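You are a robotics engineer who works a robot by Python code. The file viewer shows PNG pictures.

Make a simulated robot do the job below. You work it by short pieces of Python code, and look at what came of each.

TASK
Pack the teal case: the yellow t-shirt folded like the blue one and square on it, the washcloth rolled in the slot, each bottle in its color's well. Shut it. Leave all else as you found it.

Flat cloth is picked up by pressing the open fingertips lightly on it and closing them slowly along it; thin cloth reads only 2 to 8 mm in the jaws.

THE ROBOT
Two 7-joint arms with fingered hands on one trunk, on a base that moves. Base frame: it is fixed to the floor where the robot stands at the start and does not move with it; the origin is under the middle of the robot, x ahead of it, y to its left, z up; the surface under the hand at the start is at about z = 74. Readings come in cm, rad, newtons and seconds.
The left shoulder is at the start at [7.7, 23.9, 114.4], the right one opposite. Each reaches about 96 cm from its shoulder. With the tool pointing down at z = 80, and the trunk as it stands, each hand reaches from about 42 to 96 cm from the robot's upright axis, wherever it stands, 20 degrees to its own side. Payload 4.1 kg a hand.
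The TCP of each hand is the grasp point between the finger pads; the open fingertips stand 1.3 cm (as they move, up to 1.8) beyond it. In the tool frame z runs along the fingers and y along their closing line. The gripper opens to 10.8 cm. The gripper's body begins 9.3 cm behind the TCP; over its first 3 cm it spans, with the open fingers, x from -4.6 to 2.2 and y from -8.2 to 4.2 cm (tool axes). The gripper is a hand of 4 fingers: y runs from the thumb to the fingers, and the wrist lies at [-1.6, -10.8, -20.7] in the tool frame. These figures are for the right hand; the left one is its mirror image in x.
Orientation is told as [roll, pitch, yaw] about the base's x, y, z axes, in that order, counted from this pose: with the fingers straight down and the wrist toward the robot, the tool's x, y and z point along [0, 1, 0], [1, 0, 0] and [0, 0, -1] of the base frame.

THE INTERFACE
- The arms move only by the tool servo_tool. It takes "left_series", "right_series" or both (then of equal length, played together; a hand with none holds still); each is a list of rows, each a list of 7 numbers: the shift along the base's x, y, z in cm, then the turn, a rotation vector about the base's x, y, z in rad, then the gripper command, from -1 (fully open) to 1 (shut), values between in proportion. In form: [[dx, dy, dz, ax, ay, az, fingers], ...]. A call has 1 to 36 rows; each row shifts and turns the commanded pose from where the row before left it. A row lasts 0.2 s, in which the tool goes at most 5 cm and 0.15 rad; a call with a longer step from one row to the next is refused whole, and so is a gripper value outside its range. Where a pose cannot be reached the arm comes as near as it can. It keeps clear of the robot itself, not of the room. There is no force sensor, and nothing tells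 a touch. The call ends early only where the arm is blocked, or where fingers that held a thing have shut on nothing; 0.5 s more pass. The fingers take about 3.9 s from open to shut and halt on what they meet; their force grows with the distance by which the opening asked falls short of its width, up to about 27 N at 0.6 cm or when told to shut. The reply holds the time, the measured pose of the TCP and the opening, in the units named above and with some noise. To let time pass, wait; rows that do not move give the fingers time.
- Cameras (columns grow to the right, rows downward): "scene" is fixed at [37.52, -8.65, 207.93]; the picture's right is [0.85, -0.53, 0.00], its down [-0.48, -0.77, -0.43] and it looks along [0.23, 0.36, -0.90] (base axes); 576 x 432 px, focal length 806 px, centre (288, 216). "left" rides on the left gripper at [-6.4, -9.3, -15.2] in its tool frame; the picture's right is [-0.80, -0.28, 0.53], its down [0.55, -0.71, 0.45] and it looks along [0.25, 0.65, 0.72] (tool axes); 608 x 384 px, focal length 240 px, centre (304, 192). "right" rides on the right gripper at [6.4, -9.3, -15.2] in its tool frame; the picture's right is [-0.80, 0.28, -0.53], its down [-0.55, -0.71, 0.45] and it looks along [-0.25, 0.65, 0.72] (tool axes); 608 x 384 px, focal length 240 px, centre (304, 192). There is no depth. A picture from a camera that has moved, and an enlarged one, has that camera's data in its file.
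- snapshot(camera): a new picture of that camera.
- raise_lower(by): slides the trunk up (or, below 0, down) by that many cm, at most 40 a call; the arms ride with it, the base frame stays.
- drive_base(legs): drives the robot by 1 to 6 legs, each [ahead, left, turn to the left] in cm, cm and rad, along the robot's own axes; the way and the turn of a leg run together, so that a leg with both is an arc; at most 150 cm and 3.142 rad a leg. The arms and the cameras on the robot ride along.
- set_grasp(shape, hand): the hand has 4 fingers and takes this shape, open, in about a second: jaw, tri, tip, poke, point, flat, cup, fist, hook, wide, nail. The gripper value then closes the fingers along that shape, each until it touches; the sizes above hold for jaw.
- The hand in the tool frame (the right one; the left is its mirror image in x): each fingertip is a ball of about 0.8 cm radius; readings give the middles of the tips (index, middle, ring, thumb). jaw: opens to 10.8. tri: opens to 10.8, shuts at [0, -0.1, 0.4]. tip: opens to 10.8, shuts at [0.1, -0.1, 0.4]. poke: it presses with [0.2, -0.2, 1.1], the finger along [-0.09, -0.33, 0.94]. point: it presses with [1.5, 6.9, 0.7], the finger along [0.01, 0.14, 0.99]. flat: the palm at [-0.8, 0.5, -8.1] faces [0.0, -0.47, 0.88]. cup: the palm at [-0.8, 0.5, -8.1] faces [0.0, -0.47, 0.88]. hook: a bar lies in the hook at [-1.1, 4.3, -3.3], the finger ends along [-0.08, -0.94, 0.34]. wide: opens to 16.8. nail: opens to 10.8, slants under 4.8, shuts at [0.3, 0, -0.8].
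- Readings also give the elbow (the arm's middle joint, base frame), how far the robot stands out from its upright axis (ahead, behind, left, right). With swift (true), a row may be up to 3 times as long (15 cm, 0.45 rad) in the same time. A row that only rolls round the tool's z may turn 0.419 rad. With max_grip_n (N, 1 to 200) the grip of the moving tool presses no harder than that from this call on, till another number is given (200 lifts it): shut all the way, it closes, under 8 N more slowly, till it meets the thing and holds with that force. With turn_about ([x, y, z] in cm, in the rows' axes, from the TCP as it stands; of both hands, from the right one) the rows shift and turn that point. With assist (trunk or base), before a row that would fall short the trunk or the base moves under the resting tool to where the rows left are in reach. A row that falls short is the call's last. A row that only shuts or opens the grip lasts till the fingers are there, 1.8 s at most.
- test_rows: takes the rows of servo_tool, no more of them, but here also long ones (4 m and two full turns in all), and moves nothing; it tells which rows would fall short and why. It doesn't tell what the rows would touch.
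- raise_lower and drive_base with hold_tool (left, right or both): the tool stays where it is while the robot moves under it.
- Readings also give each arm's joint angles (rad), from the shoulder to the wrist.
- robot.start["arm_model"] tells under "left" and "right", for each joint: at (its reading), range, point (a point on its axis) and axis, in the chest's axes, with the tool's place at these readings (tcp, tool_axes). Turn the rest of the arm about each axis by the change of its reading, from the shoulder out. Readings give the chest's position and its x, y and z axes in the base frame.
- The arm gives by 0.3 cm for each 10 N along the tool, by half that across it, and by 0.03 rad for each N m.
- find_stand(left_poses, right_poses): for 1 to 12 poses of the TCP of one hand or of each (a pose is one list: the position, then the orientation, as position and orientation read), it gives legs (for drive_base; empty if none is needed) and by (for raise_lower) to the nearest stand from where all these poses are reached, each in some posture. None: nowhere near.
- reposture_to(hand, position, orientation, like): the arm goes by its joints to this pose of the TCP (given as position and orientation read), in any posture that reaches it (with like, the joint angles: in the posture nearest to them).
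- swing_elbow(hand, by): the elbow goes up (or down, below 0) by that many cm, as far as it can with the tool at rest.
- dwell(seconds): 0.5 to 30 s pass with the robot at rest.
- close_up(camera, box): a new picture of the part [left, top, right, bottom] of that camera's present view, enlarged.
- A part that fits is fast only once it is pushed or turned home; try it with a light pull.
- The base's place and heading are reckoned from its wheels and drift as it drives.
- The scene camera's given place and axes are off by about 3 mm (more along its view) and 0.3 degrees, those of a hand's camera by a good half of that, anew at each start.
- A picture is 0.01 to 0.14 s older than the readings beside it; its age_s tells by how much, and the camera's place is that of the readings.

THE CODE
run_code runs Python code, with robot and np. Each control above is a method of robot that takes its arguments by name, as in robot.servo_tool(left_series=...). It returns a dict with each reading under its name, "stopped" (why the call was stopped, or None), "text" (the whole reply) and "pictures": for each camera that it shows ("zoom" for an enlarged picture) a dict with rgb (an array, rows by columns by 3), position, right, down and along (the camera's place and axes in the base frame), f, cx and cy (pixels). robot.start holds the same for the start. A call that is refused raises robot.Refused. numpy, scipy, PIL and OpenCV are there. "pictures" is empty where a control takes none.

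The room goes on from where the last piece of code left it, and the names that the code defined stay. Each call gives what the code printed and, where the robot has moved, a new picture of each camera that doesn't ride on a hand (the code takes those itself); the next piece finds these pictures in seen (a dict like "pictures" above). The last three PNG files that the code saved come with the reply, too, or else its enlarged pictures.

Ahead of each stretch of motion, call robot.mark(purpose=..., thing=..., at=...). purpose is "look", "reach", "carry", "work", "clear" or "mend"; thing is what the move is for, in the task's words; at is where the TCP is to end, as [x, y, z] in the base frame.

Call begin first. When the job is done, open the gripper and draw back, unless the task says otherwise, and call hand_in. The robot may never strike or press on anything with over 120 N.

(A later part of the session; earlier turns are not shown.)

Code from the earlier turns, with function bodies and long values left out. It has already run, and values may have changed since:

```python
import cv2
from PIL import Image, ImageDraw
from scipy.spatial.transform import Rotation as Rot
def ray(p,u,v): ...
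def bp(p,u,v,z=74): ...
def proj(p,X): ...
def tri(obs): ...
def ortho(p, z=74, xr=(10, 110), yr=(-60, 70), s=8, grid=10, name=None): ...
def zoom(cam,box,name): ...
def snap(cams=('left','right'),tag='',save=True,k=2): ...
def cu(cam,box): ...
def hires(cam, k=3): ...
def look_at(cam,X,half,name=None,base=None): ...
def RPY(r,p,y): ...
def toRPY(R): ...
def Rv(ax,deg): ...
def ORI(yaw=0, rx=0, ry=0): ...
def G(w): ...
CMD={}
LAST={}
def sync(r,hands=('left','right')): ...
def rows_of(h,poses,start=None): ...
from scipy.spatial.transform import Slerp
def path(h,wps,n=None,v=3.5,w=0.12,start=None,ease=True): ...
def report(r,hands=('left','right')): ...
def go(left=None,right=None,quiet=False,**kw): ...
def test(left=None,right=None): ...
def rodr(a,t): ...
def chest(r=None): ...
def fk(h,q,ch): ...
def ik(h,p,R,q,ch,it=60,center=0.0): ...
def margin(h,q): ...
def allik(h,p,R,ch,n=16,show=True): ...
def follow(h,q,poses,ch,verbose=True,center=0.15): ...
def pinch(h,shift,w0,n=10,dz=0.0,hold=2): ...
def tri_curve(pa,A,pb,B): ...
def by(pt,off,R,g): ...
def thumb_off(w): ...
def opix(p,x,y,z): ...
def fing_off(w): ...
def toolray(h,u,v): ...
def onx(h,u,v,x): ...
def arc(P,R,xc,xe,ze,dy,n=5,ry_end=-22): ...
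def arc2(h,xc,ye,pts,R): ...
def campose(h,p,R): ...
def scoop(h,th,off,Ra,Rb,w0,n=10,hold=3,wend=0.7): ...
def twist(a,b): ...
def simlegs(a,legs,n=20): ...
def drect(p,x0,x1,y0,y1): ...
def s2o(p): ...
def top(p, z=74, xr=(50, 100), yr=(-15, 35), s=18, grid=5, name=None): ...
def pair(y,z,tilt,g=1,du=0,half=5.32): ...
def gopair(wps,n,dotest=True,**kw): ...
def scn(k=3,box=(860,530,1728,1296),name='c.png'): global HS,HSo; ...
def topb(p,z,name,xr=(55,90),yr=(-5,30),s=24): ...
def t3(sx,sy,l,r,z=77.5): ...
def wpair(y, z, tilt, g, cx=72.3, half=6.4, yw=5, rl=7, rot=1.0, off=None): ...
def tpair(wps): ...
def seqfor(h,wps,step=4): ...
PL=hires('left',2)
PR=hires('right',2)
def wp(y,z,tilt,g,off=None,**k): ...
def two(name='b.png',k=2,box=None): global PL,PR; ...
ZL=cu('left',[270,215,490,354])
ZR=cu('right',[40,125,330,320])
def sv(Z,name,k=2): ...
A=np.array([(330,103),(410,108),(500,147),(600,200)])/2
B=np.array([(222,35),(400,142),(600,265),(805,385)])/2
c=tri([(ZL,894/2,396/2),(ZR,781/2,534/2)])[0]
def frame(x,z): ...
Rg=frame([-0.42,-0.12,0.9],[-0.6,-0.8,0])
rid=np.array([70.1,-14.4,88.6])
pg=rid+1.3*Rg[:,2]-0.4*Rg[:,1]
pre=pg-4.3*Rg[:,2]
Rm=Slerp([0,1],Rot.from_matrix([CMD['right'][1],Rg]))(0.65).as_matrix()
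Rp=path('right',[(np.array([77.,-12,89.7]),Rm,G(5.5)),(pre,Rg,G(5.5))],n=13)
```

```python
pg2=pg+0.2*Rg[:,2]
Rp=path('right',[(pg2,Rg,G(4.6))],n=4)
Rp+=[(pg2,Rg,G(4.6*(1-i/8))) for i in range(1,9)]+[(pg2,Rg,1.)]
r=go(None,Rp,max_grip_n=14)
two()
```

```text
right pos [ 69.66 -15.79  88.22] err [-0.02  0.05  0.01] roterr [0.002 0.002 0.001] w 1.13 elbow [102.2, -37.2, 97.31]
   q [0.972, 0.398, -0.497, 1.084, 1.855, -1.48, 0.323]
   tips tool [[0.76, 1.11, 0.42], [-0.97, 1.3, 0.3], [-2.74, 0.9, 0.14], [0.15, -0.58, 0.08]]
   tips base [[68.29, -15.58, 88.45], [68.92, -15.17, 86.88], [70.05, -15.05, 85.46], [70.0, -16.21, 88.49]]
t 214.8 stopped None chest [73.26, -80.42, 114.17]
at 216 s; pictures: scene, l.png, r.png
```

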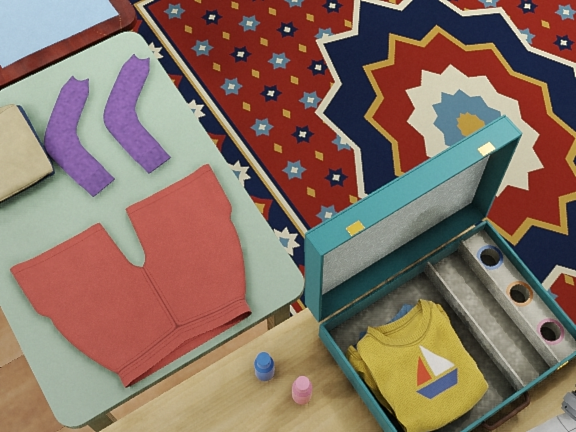

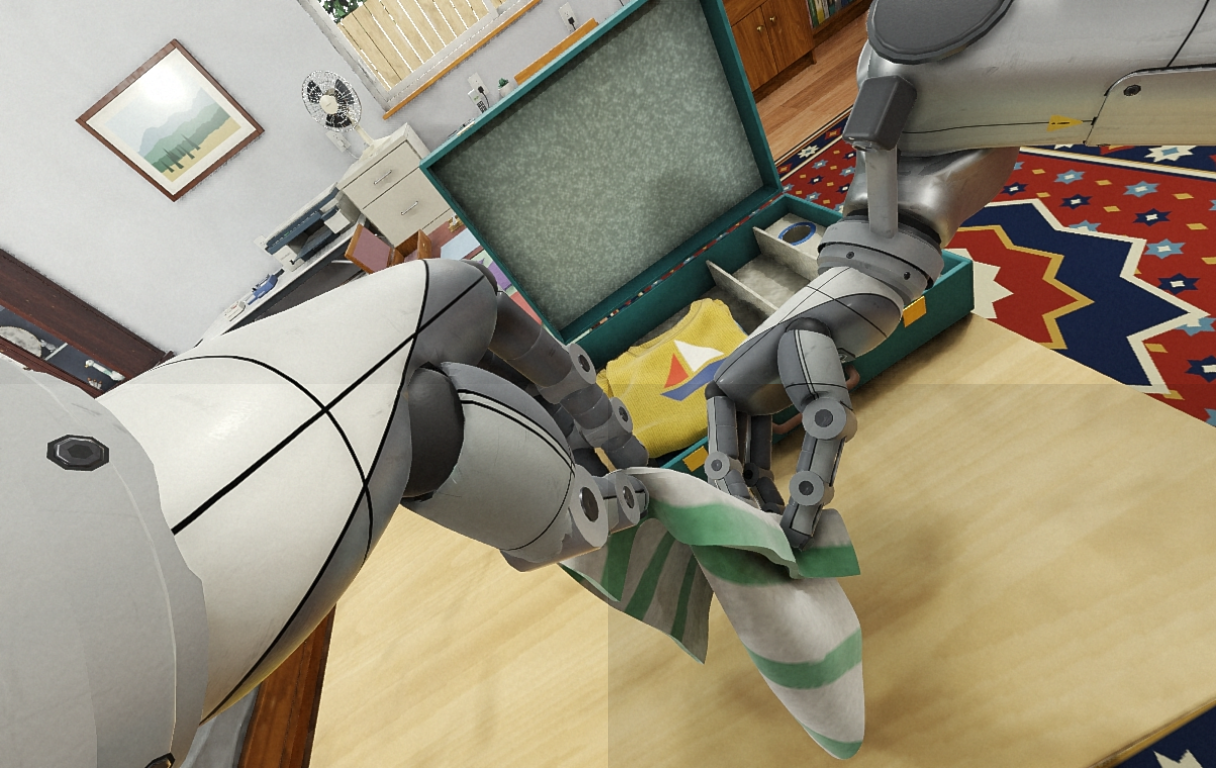

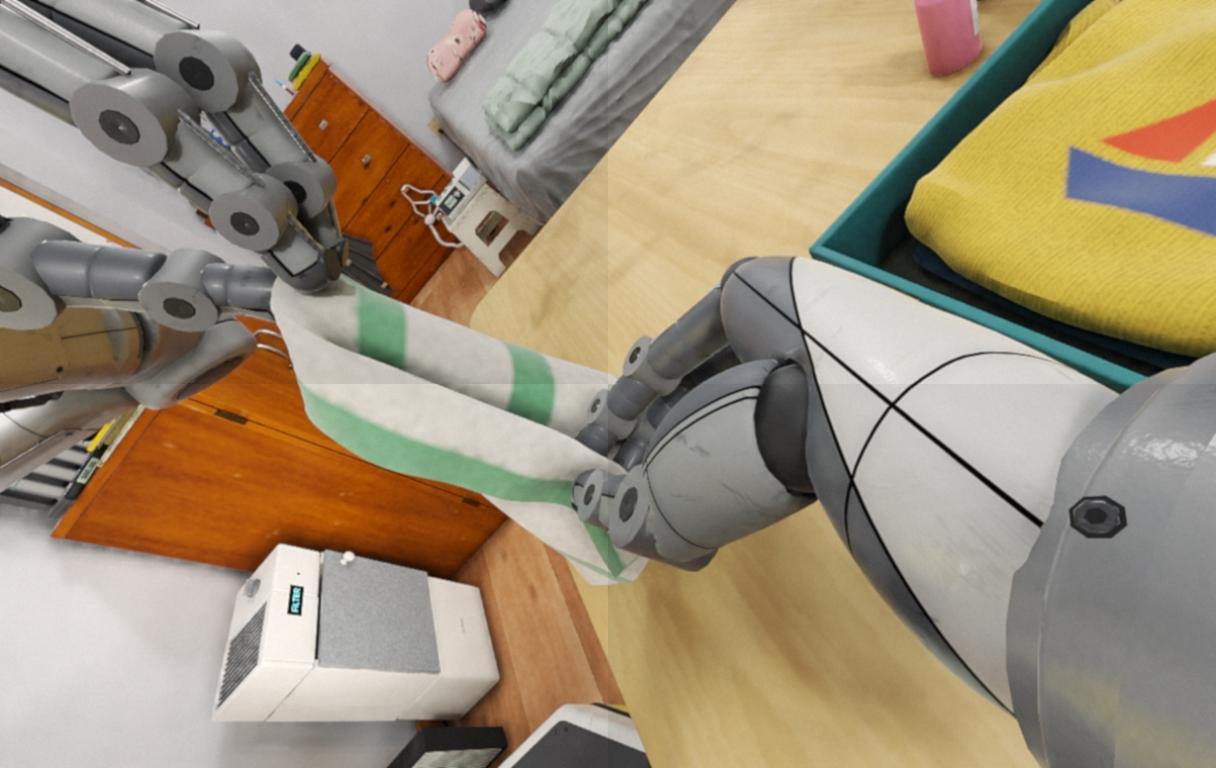

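```python
def wp(y,z,tilt,g,off=None,half=6.25,**k): return wpair(y,z,tilt,g,cx=72.1,rot=1.0,off=off,half=half,yw=7,rl=8,**k)
E=wp(-25.0,95.,0,1.)
n=16; t=np.arange(1,n+1)/n; t=0.55*t+0.45*(3*t*t-2*t**3)
pl0,Rl0,_=CMD['left']; pr0,Rr0,_=CMD['right']
d0=pr0-pl0; d1=E[1][0]-E[0][0]
SL=Slerp([0,1],Rot.from_matrix([Rl0,E[0][1]])); SR=Slerp([0,1],Rot.from_matrix([Rr0,E[1][1]]))
Lp=[];Rp=[]
for s in t:
    pl=pl0+(E[0][0]-pl0)*np.array([s,s,s*s]); d=d0*(1-s)+d1*s; L=np.linalg.norm(d0)*(1-s)+np.linalg.norm(d1)*s-0.5*np.sin(np.pi*s); d*=L/np.linalg.norm(d)
    Lp.append((pl,SL(s).as_matrix(),1.)); Rp.append((pl+d,SR(s).as_matrix(),1.))
tt=test(Lp,Rp)
if 'every row' in tt['text']:
    robot.mark(purpose='mend',thing='washcloth',at=[float(v) for v in E[1][0]])
    r=go(Lp,Rp); two()
```

```text
every row is in reach
left fingertips at the last pose, as now bent (base frame): [[66.7, -24.2, 94.7], [65.0, -24.0, 94.4], [63.1, -24.4, 94.6], [65.9, -25.7, 94.8]]
right fingertips at the last pose, as now bent (base frame): [[77.4, -23.8, 94.7], [79.1, -23.5, 94.6], [80.9, -23.7, 94.5], [78.2, -25.5, 94.9]]
left pos [ 65.79 -25.05  94.98] err [-0.06  0.06 -0.02] roterr [ 0.006 -0.002  0.004] w 0.16 elbow [32.5, -44.2, 97.0]
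   q [0.895, 0.593, -0.805, 2.306, 0.63, -1.785, 1.283]
   tips tool [[-0.88, 0.92, 0.52], [1.06, 0.87, 0.46], [2.8, 0.24, -0.03], [-0.15, -0.55, 0.21]]
   tips base [[66.82, -24.22, 94.61], [64.9, -24.07, 94.4], [63.05, -24.53, 94.62], [65.91, -25.61, 94.78]]
right pos [ 78.4  -24.96  95.04] err [ 0.05 -0.07  0.04] roterr [-0.001  0.006  0.001] w 0.77 elbow [115.3, -40.4, 101.1]
   q [0.927, 0.782, -0.867, 2.386, 0.696, -1.71, 1.433]
   tips tool [[0.84, 1.18, 0.58], [-1.04, 1.29, 0.42], [-2.7, 0.77, 0.07], [0.25, -0.47, 0.13]]
   tips base [[77.33, -23.91, 94.61], [79.18, -23.54, 94.5], [80.93, -23.82, 94.59], [78.2, -25.46, 94.94]]
t 219.5 stopped None chest [73.3, -80.54, 114.17]
at 220 s; pictures: scene, l.png, r.png
```

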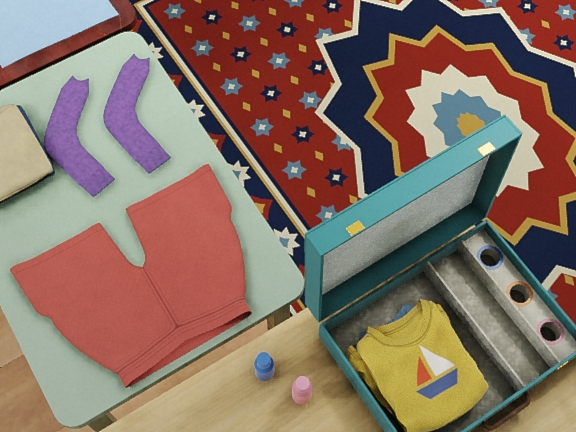

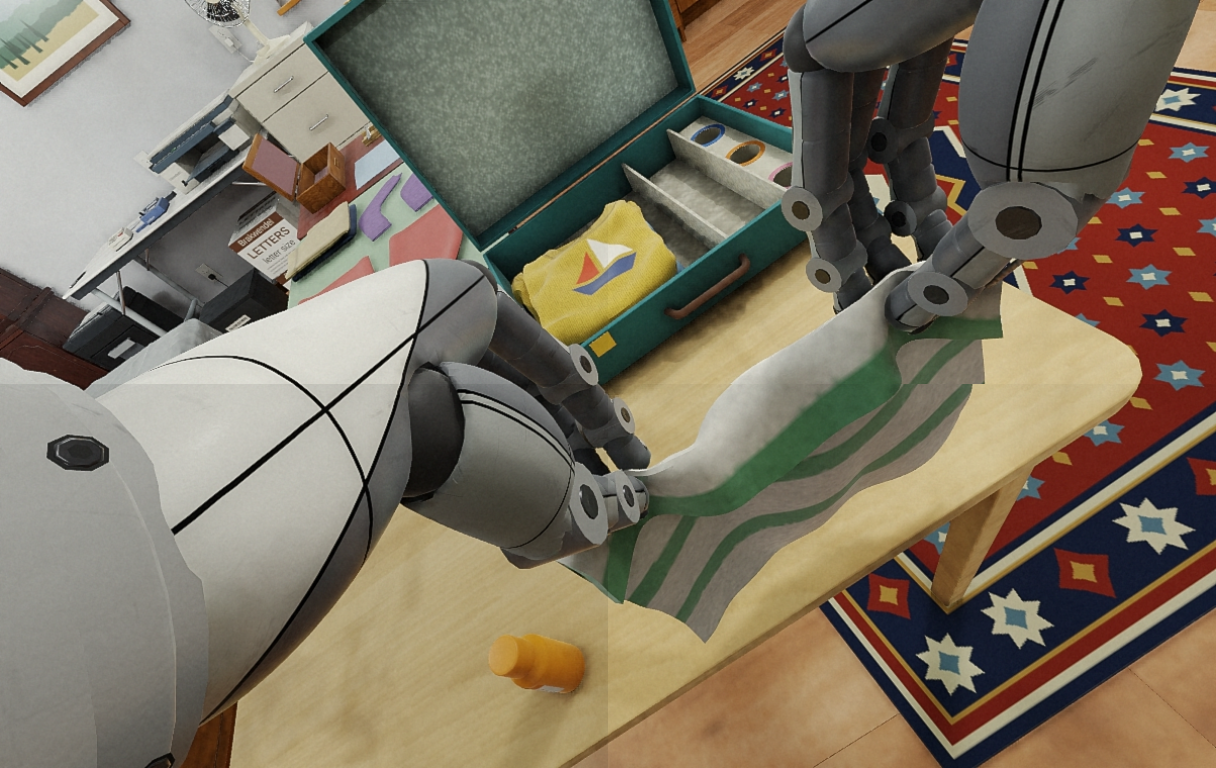

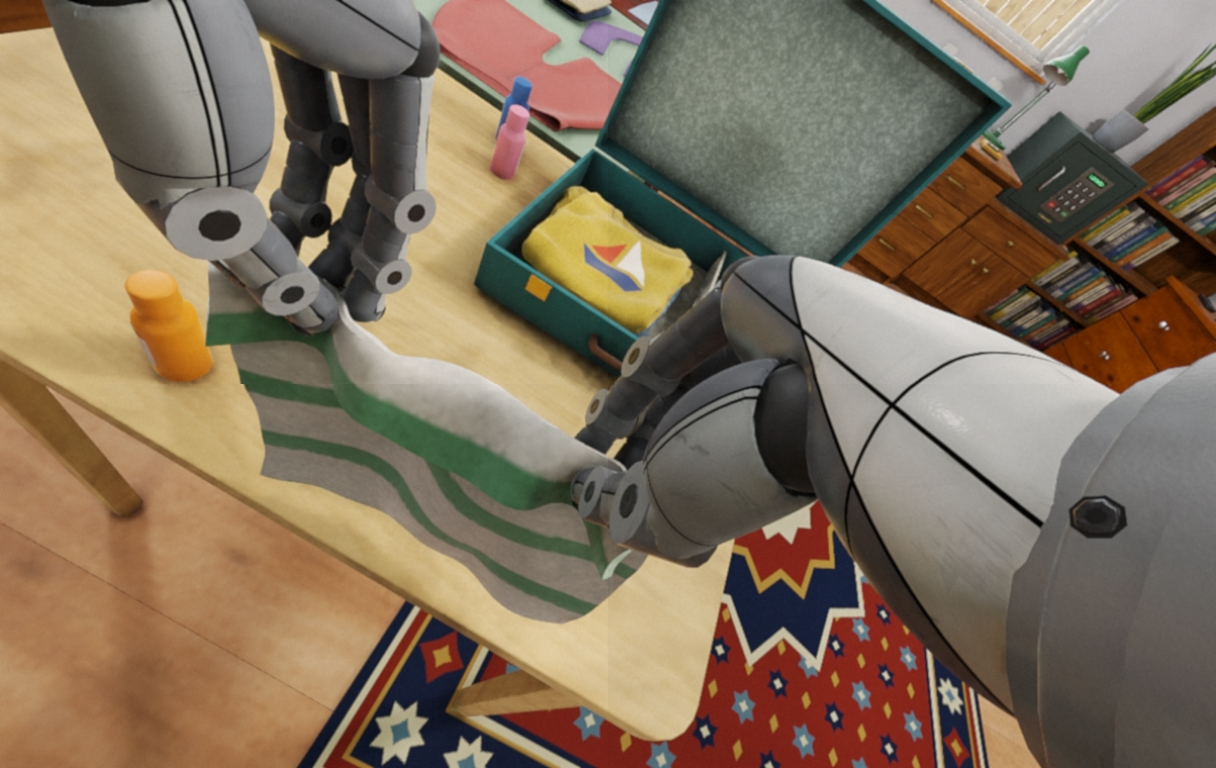

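```python
robot.mark(purpose='work',thing='washcloth',at=[65.8,-12.5,76.5])
W=[wp(-25.9,92.4,0,1.),wp(-21.5,88.6,5,1.),wp(-15.2,82,20,1.),wp(-11.8,78.2,34,1.),wp(-12.6,76.5,42,1.)]
r=gopair(W,20)
two()
```

```text
left pos [ 65.84 -12.67  76.52] err [-0.01  0.04  0.02] roterr [-0.001  0.002 -0.001] w 0.18 elbow [35.3, -56.3, 83.5]
   q [0.473, 0.442, -0.983, 1.595, -0.763, -0.77, 1.524]
   tips tool [[-0.91, 1.08, 0.47], [1.02, 1.04, 0.47], [2.8, 0.24, -0.03], [-0.26, -0.57, 0.23]]
   tips base [[66.92, -11.72, 76.92], [65.01, -11.43, 76.86], [63.1, -12.05, 76.65], [66.06, -12.98, 75.97]]
right pos [ 78.39 -12.58  76.45] err [ 0.04 -0.09 -0.05] roterr [-0.001 -0.002 -0.003] w 0.83 elbow [112.9, -51.6, 86.0]
   q [0.489, 0.588, -1.061, 1.669, -0.759, -0.881, 1.658]
   tips tool [[0.89, 1.29, 0.53], [-1.04, 1.29, 0.42], [-2.7, 0.77, 0.07], [0.19, -0.35, 0.09]]
   tips base [[77.27, -11.47, 76.95], [79.18, -11.16, 76.99], [80.92, -11.44, 76.87], [78.24, -12.81, 76.15]]
t 225.1 stopped None chest [73.31, -80.6, 114.21]
at 225 s; pictures: scene, l.png, r.png
```

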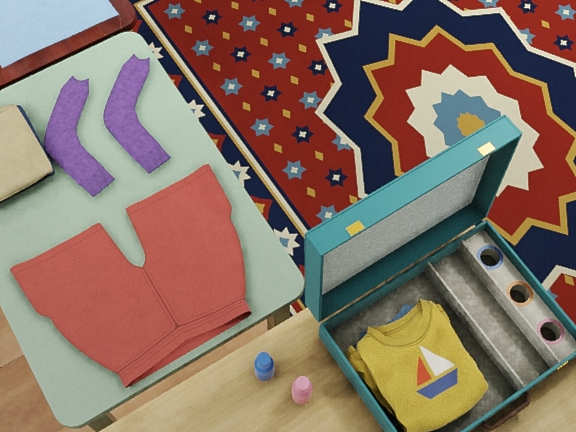

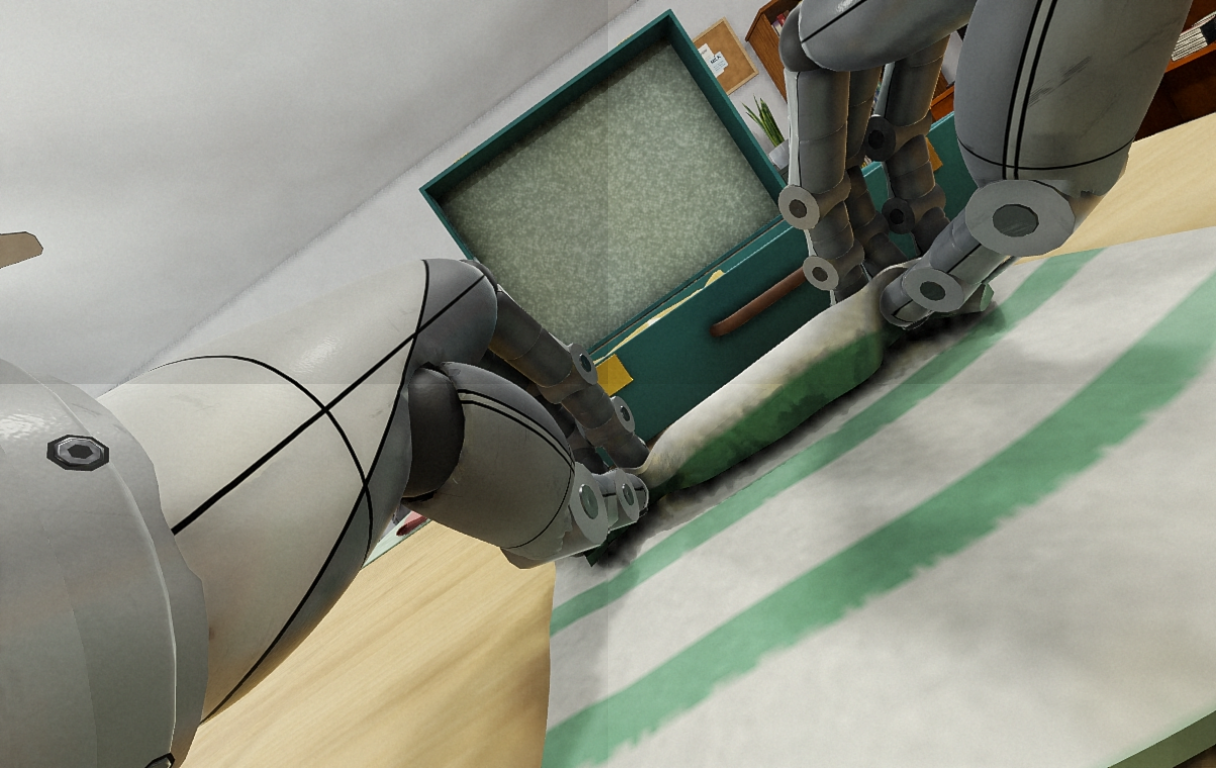

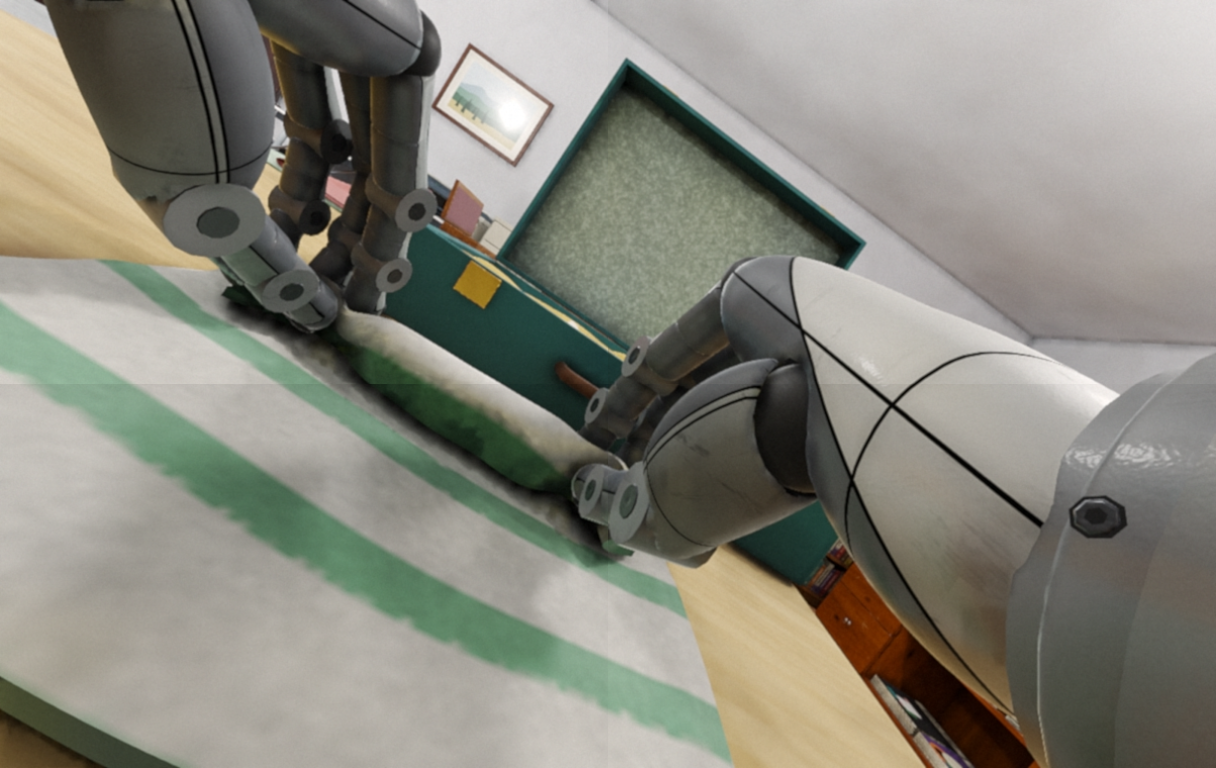

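```python
ZL=cu('left',[270,110,560,293]); ZR=cu('right',[80,115,350,290])
def bright(Z,name,gam=0.7,k=2):
    a=(255*(Z['rgb']/255.)**gam).astype(np.uint8); Image.fromarray(a).resize((a.shape[1]*k,a.shape[0]*k),Image.LANCZOS).save(name)
bright(ZL,'l.png'); bright(ZR,'r.png')
a=top(PL,74.45,(58,86),(-28,-6),s=24,grid=2); b=top(PR,74.45,(58,86),(-28,-6),s=24,grid=2)
im=Image.new('RGB',(a.width*2,a.height)); im.paste(a,(0,0)); im.paste(b,(a.width,0)); im.save('t.png')
print(ZL['position'],ZR['position'])
```

```text
[ 69.31 -30.53  81.63] [ 75.49 -30.59  81.45]
at 225 s; pictures: l.png, r.png, t.png
```

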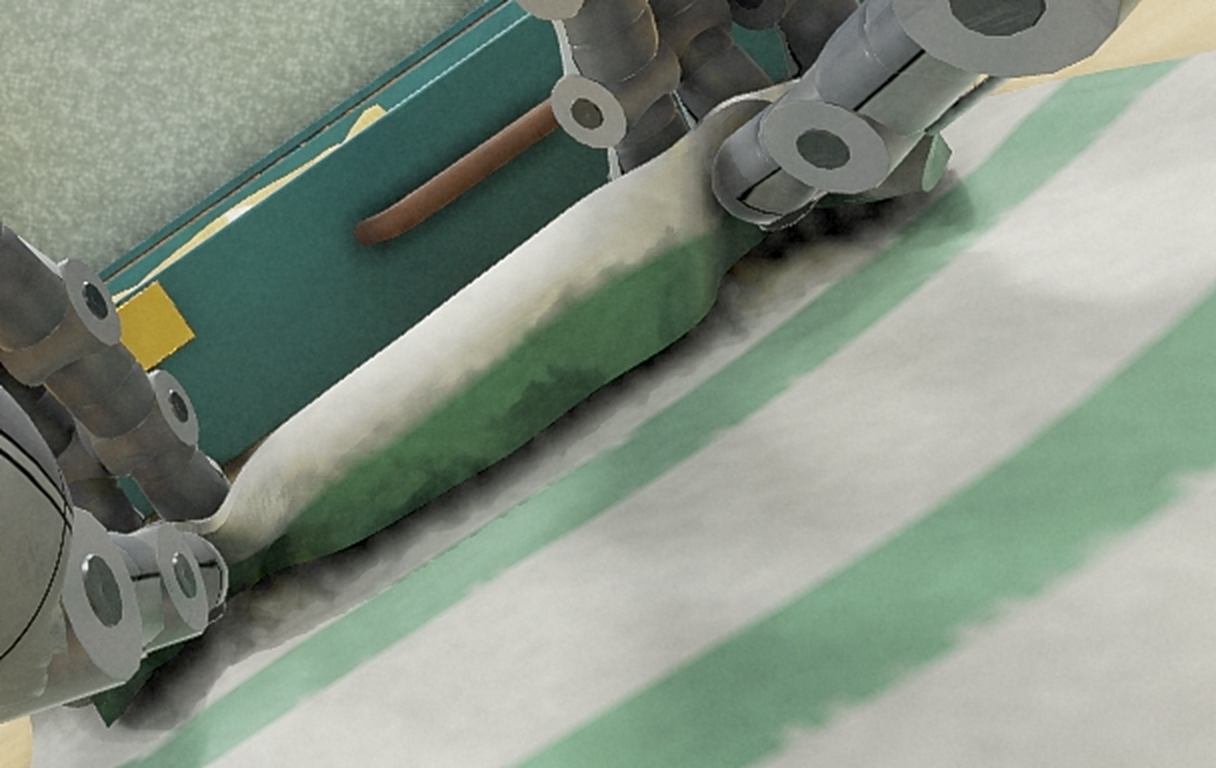

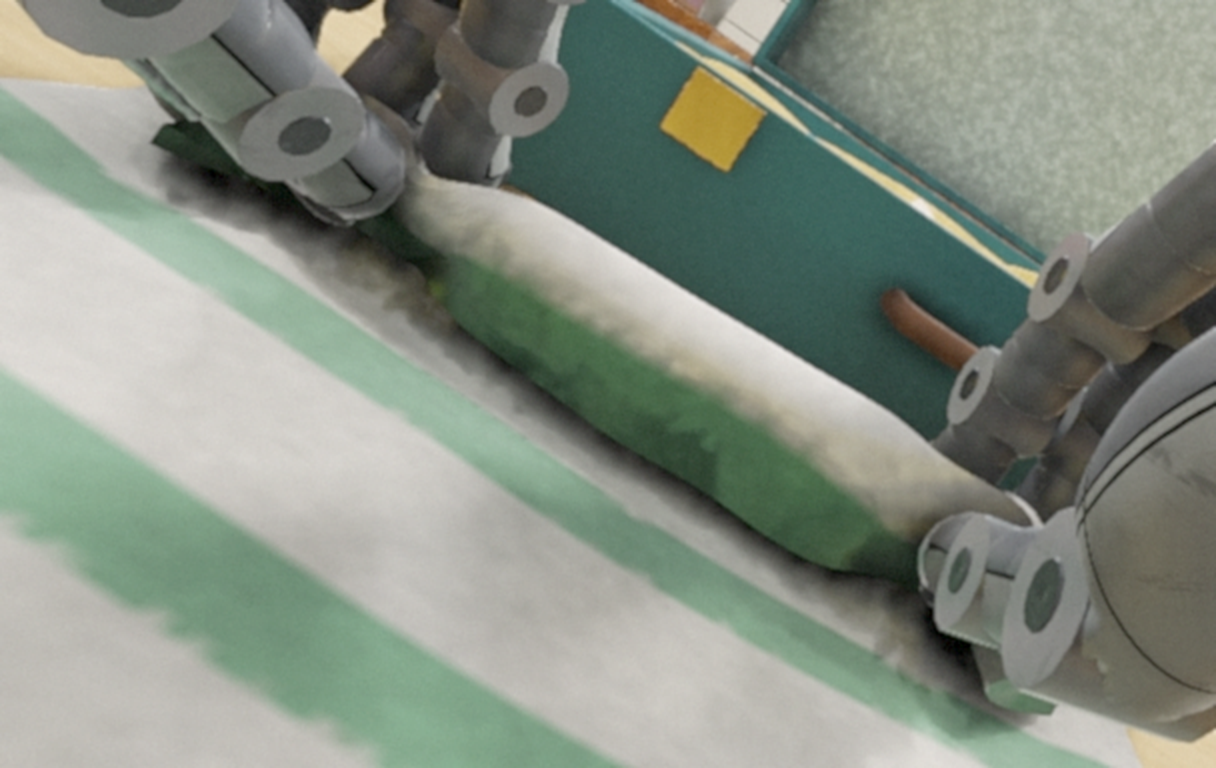

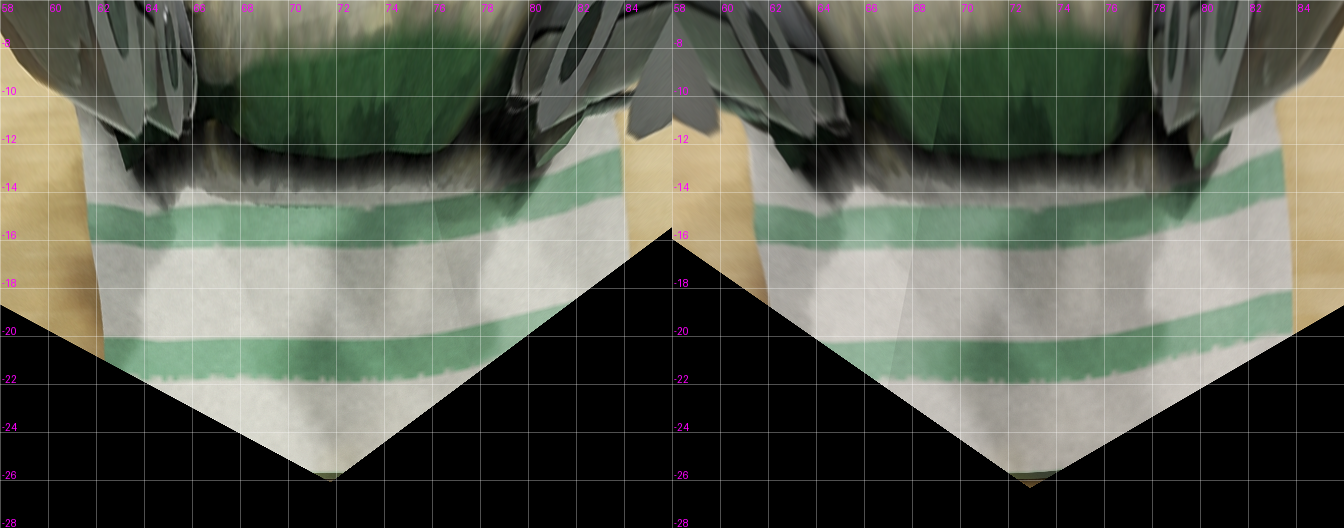

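```python
def fo(w): return np.array([0,max(w,0.6)/2+0.8,0.42])
def wf(y,z,tilt,w,g=None): return wp(y,z,tilt,G(w) if g is None else g,off=fo(w))
robot.mark(purpose='work',thing='washcloth',at=[65.8,-17,77.0])
seq=[(-11.7,76.9,42,0.6,1.),(-11.9,76.9,41,0.6,G(0.6)),(-12.0,77.0,37,1.1,None),(-12.1,77.1,31,1.6,None),(-12.25,77.15,25,2.1,None),(-12.45,77.2,20,2.6,None),(-12.7,77.2,17,3.1,None),(-13.1,77.2,14,3.5,None),(-13.55,77.2,12,3.5,None),(-14.0,77.15,11,3.5,None),(-14.3,77.1,10,3.5,None)]
Ws=[wf(*s) for s in seq]
for w_,s in zip(Ws,seq):
    p,R,g=w_[1]; print(np.round(p,2),'thumb',np.round(p+R@thumb_off(max(s[3],0.3)),2))
r=go([w[0] for w in Ws],[w[1] for w in Ws])
two()
```

```text
[ 78.56 -12.66  76.46] thumb [ 78.61 -13.27  75.5 ]
[ 78.56 -12.87  76.48] thumb [ 78.61 -13.5   75.53]
[ 78.59 -13.19  76.51] thumb [ 78.72 -14.07  75.45]
[ 78.63 -13.55  76.62] thumb [ 78.82 -14.73  75.52]
[ 78.66 -13.96  76.72] thumb [ 78.93 -15.47  75.64]
[ 78.7  -14.42  76.84] thumb [ 79.04 -16.25  75.81]
[ 78.73 -14.93  76.88] thumb [ 79.15 -17.03  75.86]
[ 78.76 -15.53  76.95] thumb [ 79.24 -17.87  75.99]
[ 78.76 -15.99  77.04] thumb [ 79.24 -18.36  76.16]
[ 78.76 -16.44  77.03] thumb [ 79.24 -18.83  76.2 ]
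[ 78.76 -16.74  77.03] thumb [ 79.24 -19.14  76.23]
left pos [ 65.48 -17.    76.99] err [-0.05 -0.03 -0.04] roterr [ 0.004 -0.002 -0.004] w 3.29 elbow [32.5, -50.5, 89.3]
   q [0.667, 0.552, -1.031, 1.892, 0.14, -1.199, 1.203]
   tips tool [[-0.75, 2.45, 0.46], [0.92, 2.64, 0.37], [2.8, 2.61, 0.1], [0.2, -2.63, 0.27]]
   tips base [[66.55, -14.63, 77.1], [64.91, -14.24, 77.03], [63.02, -14.07, 77.07], [65.04, -19.49, 76.2]]
right pos [ 78.8  -16.82  76.96] err [ 0.04 -0.08 -0.07] roterr [-0.002  0.001  0.001] w 3.4 elbow [115.0, -46.1, 92.3]
   q [0.681, 0.703, -1.098, 1.965, 0.141, -1.196, 1.358]
   tips tool [[0.91, 2.47, 0.46], [-0.91, 2.5, 0.41], [-2.78, 2.55, 0.14], [-0.2, -2.65, 0.32]]
   tips base [[77.5, -14.49, 77.08], [79.29, -14.17, 76.92], [81.15, -13.87, 76.98], [79.32, -19.31, 76.13]]
t 227.8 stopped None chest [73.3, -80.55, 114.21]
at 228 s; pictures: scene, l.png, r.png
```

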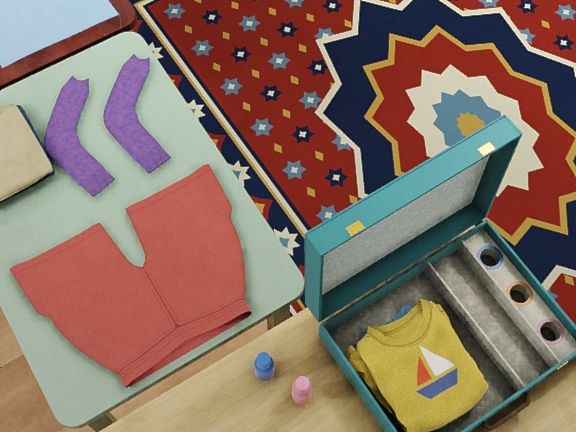

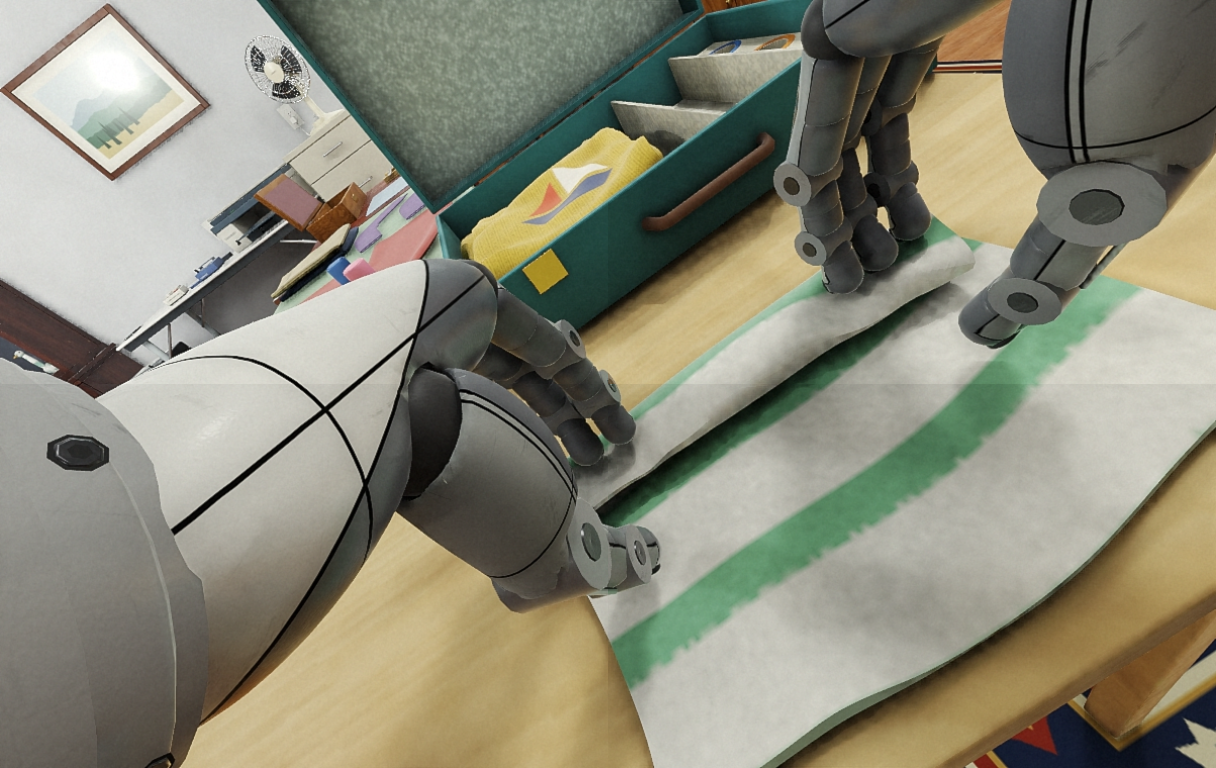

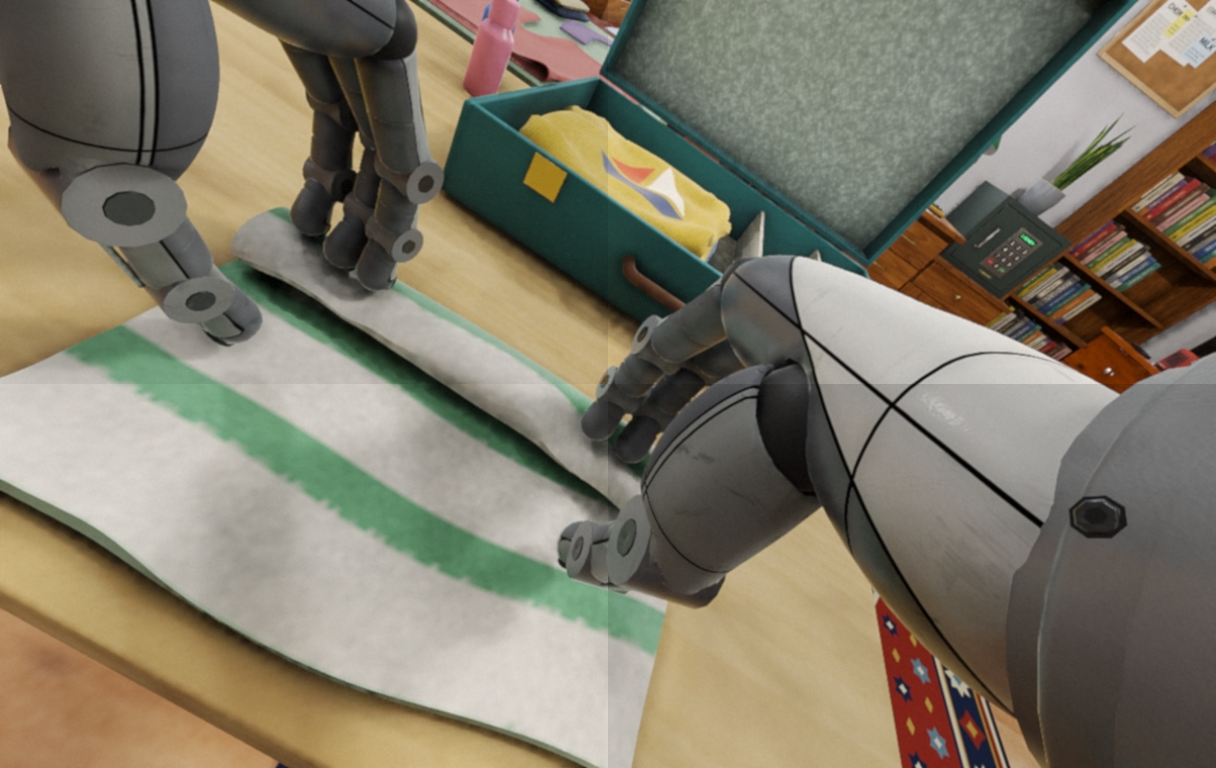

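```python
def section(x,pics,zr=(73.5,80),yr=(-28,-8),s=50):
    # what each camera sees, painted on the plane x=const
    W=int((yr[1]-yr[0])*s);H=int((zr[1]-zr[0])*s); ims=[]
    ys=yr[0]+(np.arange(W)+.5)/s; zs=zr[1]-(np.arange(H)+.5)/s
    X=np.stack([np.full((H,W),x),np.repeat(ys[None],H,0),np.repeat(zs[:,None],W,1)],-1)
    for p in pics:
        uv=proj(p,X).astype(np.float32)
        im=Image.fromarray(cv2.remap(np.ascontiguousarray(p['rgb']),uv[...,0]-.5,uv[...,1]-.5,cv2.INTER_CUBIC)); d=ImageDraw.Draw(im,'RGBA')
        for y in np.arange(np.ceil(yr[0]),yr[1]): c=(y-yr[0])*s; d.line([c,0,c,H],fill=(255,0,255,70)); d.text((c+2,2),f'{y:g}',fill=(255,0,255,255))
        for z in np.arange(np.ceil(zr[0]),zr[1]): rr=(zr[1]-z)*s; d.line([0,rr,W,rr],fill=(255,0,255,70)); d.text((2,rr-11),f'{z:g}',fill=(255,0,255,255))
        ims.append(im)
    return ims
def stack(ims,name,horiz=False):
    if horiz:
        im=Image.new('RGB',(sum(i.width for i in ims),max(i.height for i in ims))); o=0
        for i in ims: im.paste(i,(o,0)); o+=i.width
    else:
        im=Image.new('RGB',(max(i.width for i in ims),sum(i.height for i in ims))); o=0
        for i in ims: im.paste(i,(0,o)); o+=i.height
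    im.save(name)
stack(section(61.2,[PR])+section(72,[PL])+section(83.4,[PL]),'s.png')
stack([top(PL,74.45,(58,86),(-29,-6),s=24,grid=2),top(PR,74.45,(58,86),(-29,-6),s=24,grid=2)],'t.png',True)
stack([top(PL,76.2,(58,86),(-29,-6),s=24,grid=2),top(PR,76.2,(58,86),(-29,-6),s=24,grid=2)],'t2.png',True)
```

```text
at 228 s; pictures: s.png, t.png, t2.png
```

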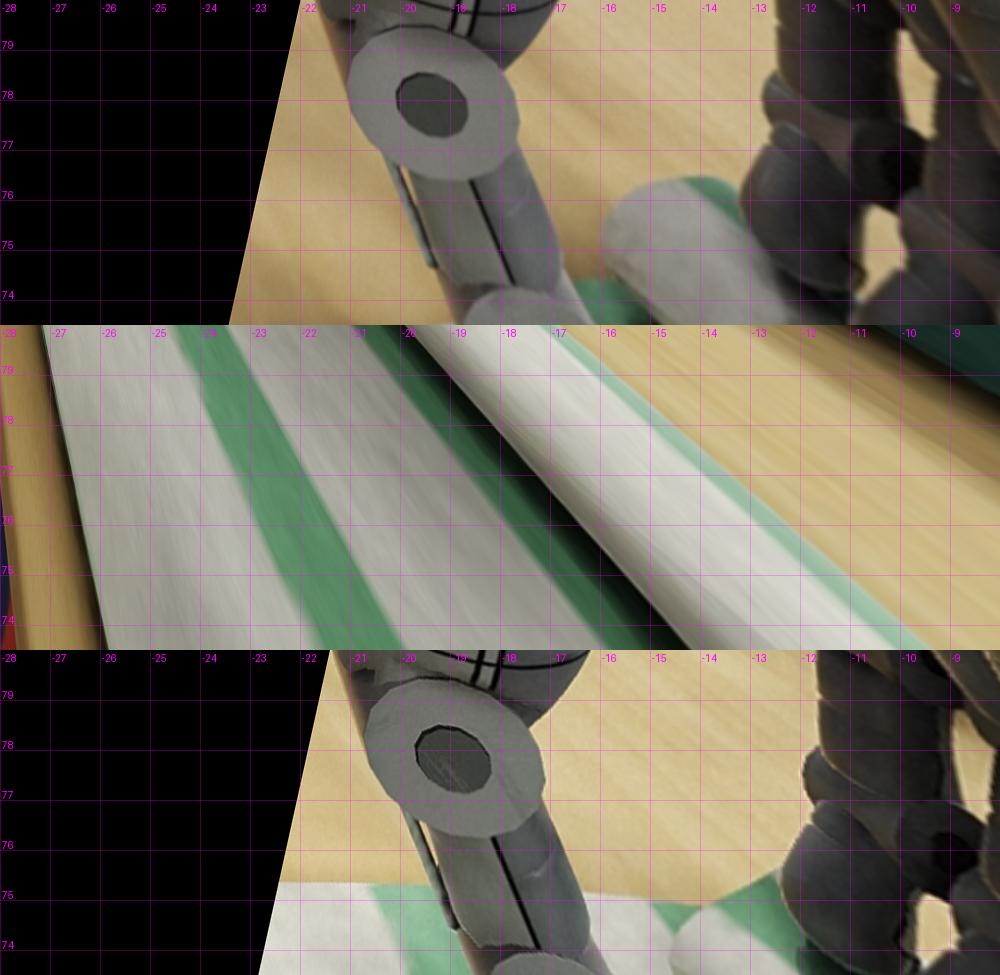

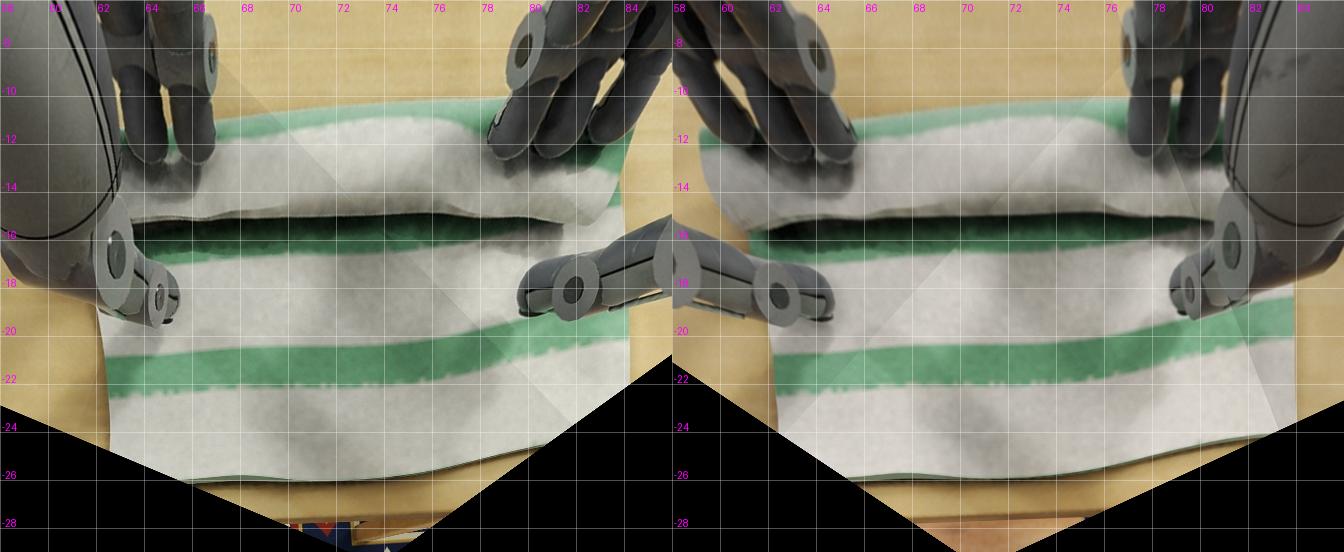

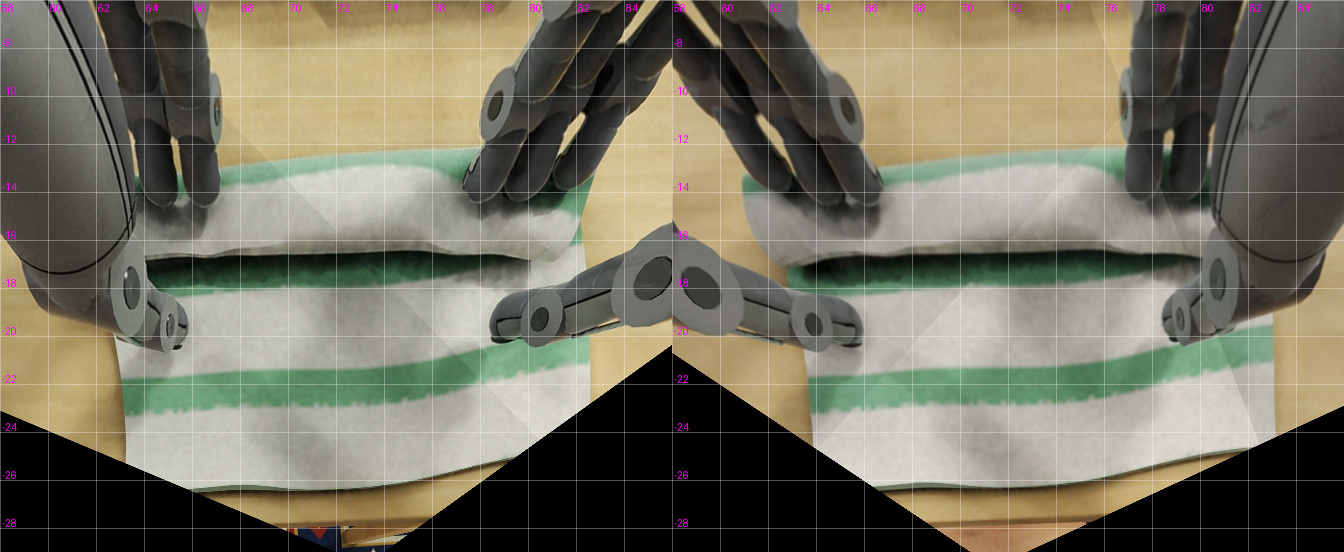

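```python
def wf(y,z,tilt,w,g=None,rot=2.2): return wpair(y,z,tilt,G(w) if g is None else g,cx=72.2,rot=rot,off=fo(w),half=6.3,yw=7,rl=8)
r=gopair([wf(-14.2,77.8,8,3.7),wf(-12.8,77.9,5,4.1),wf(-12.1,77.3,3,4.3)],5)
two()
stack([top(PL,76.2,(58,86),(-29,-6),s=24,grid=2),top(PR,76.2,(58,86),(-29,-6),s=24,grid=2)],'t2.png',True)
```

```text
left pos [ 65.59 -15.26  77.41] err [-0.01  0.04 -0.1 ] roterr [ 0.001 -0.001 -0.003] w 4.09 elbow [33.8, -47.9, 91.1]
   q [0.745, 0.529, -0.995, 1.826, 0.332, -1.26, 1.161]
   tips tool [[-0.81, 2.92, 0.39], [0.85, 2.84, 0.4], [2.84, 2.99, -0.05], [0.22, -2.94, 0.31]]
   tips base [[66.69, -12.41, 77.34], [65.05, -12.33, 77.1], [63.04, -12.02, 77.29], [65.16, -18.14, 76.87]]
right pos [ 79.05 -14.81  77.44] err [ 0.03 -0.03 -0.07] roterr [-0.001 -0.001  0.   ] w 4.19 elbow [114.5, -43.8, 94.6]
   q [0.764, 0.712, -1.072, 1.904, 0.374, -1.19, 1.274]
   tips tool [[0.9, 2.86, 0.36], [-0.88, 2.89, 0.46], [-2.78, 2.92, 0.08], [-0.27, -2.93, 0.28]]
   tips base [[77.66, -12.13, 77.4], [79.39, -11.8, 77.07], [81.29, -11.47, 77.2], [79.74, -17.64, 76.93]]
t 229.2 stopped None chest [73.31, -80.48, 114.21]
at 229 s; pictures: scene, l.png, r.png, t2.png
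```

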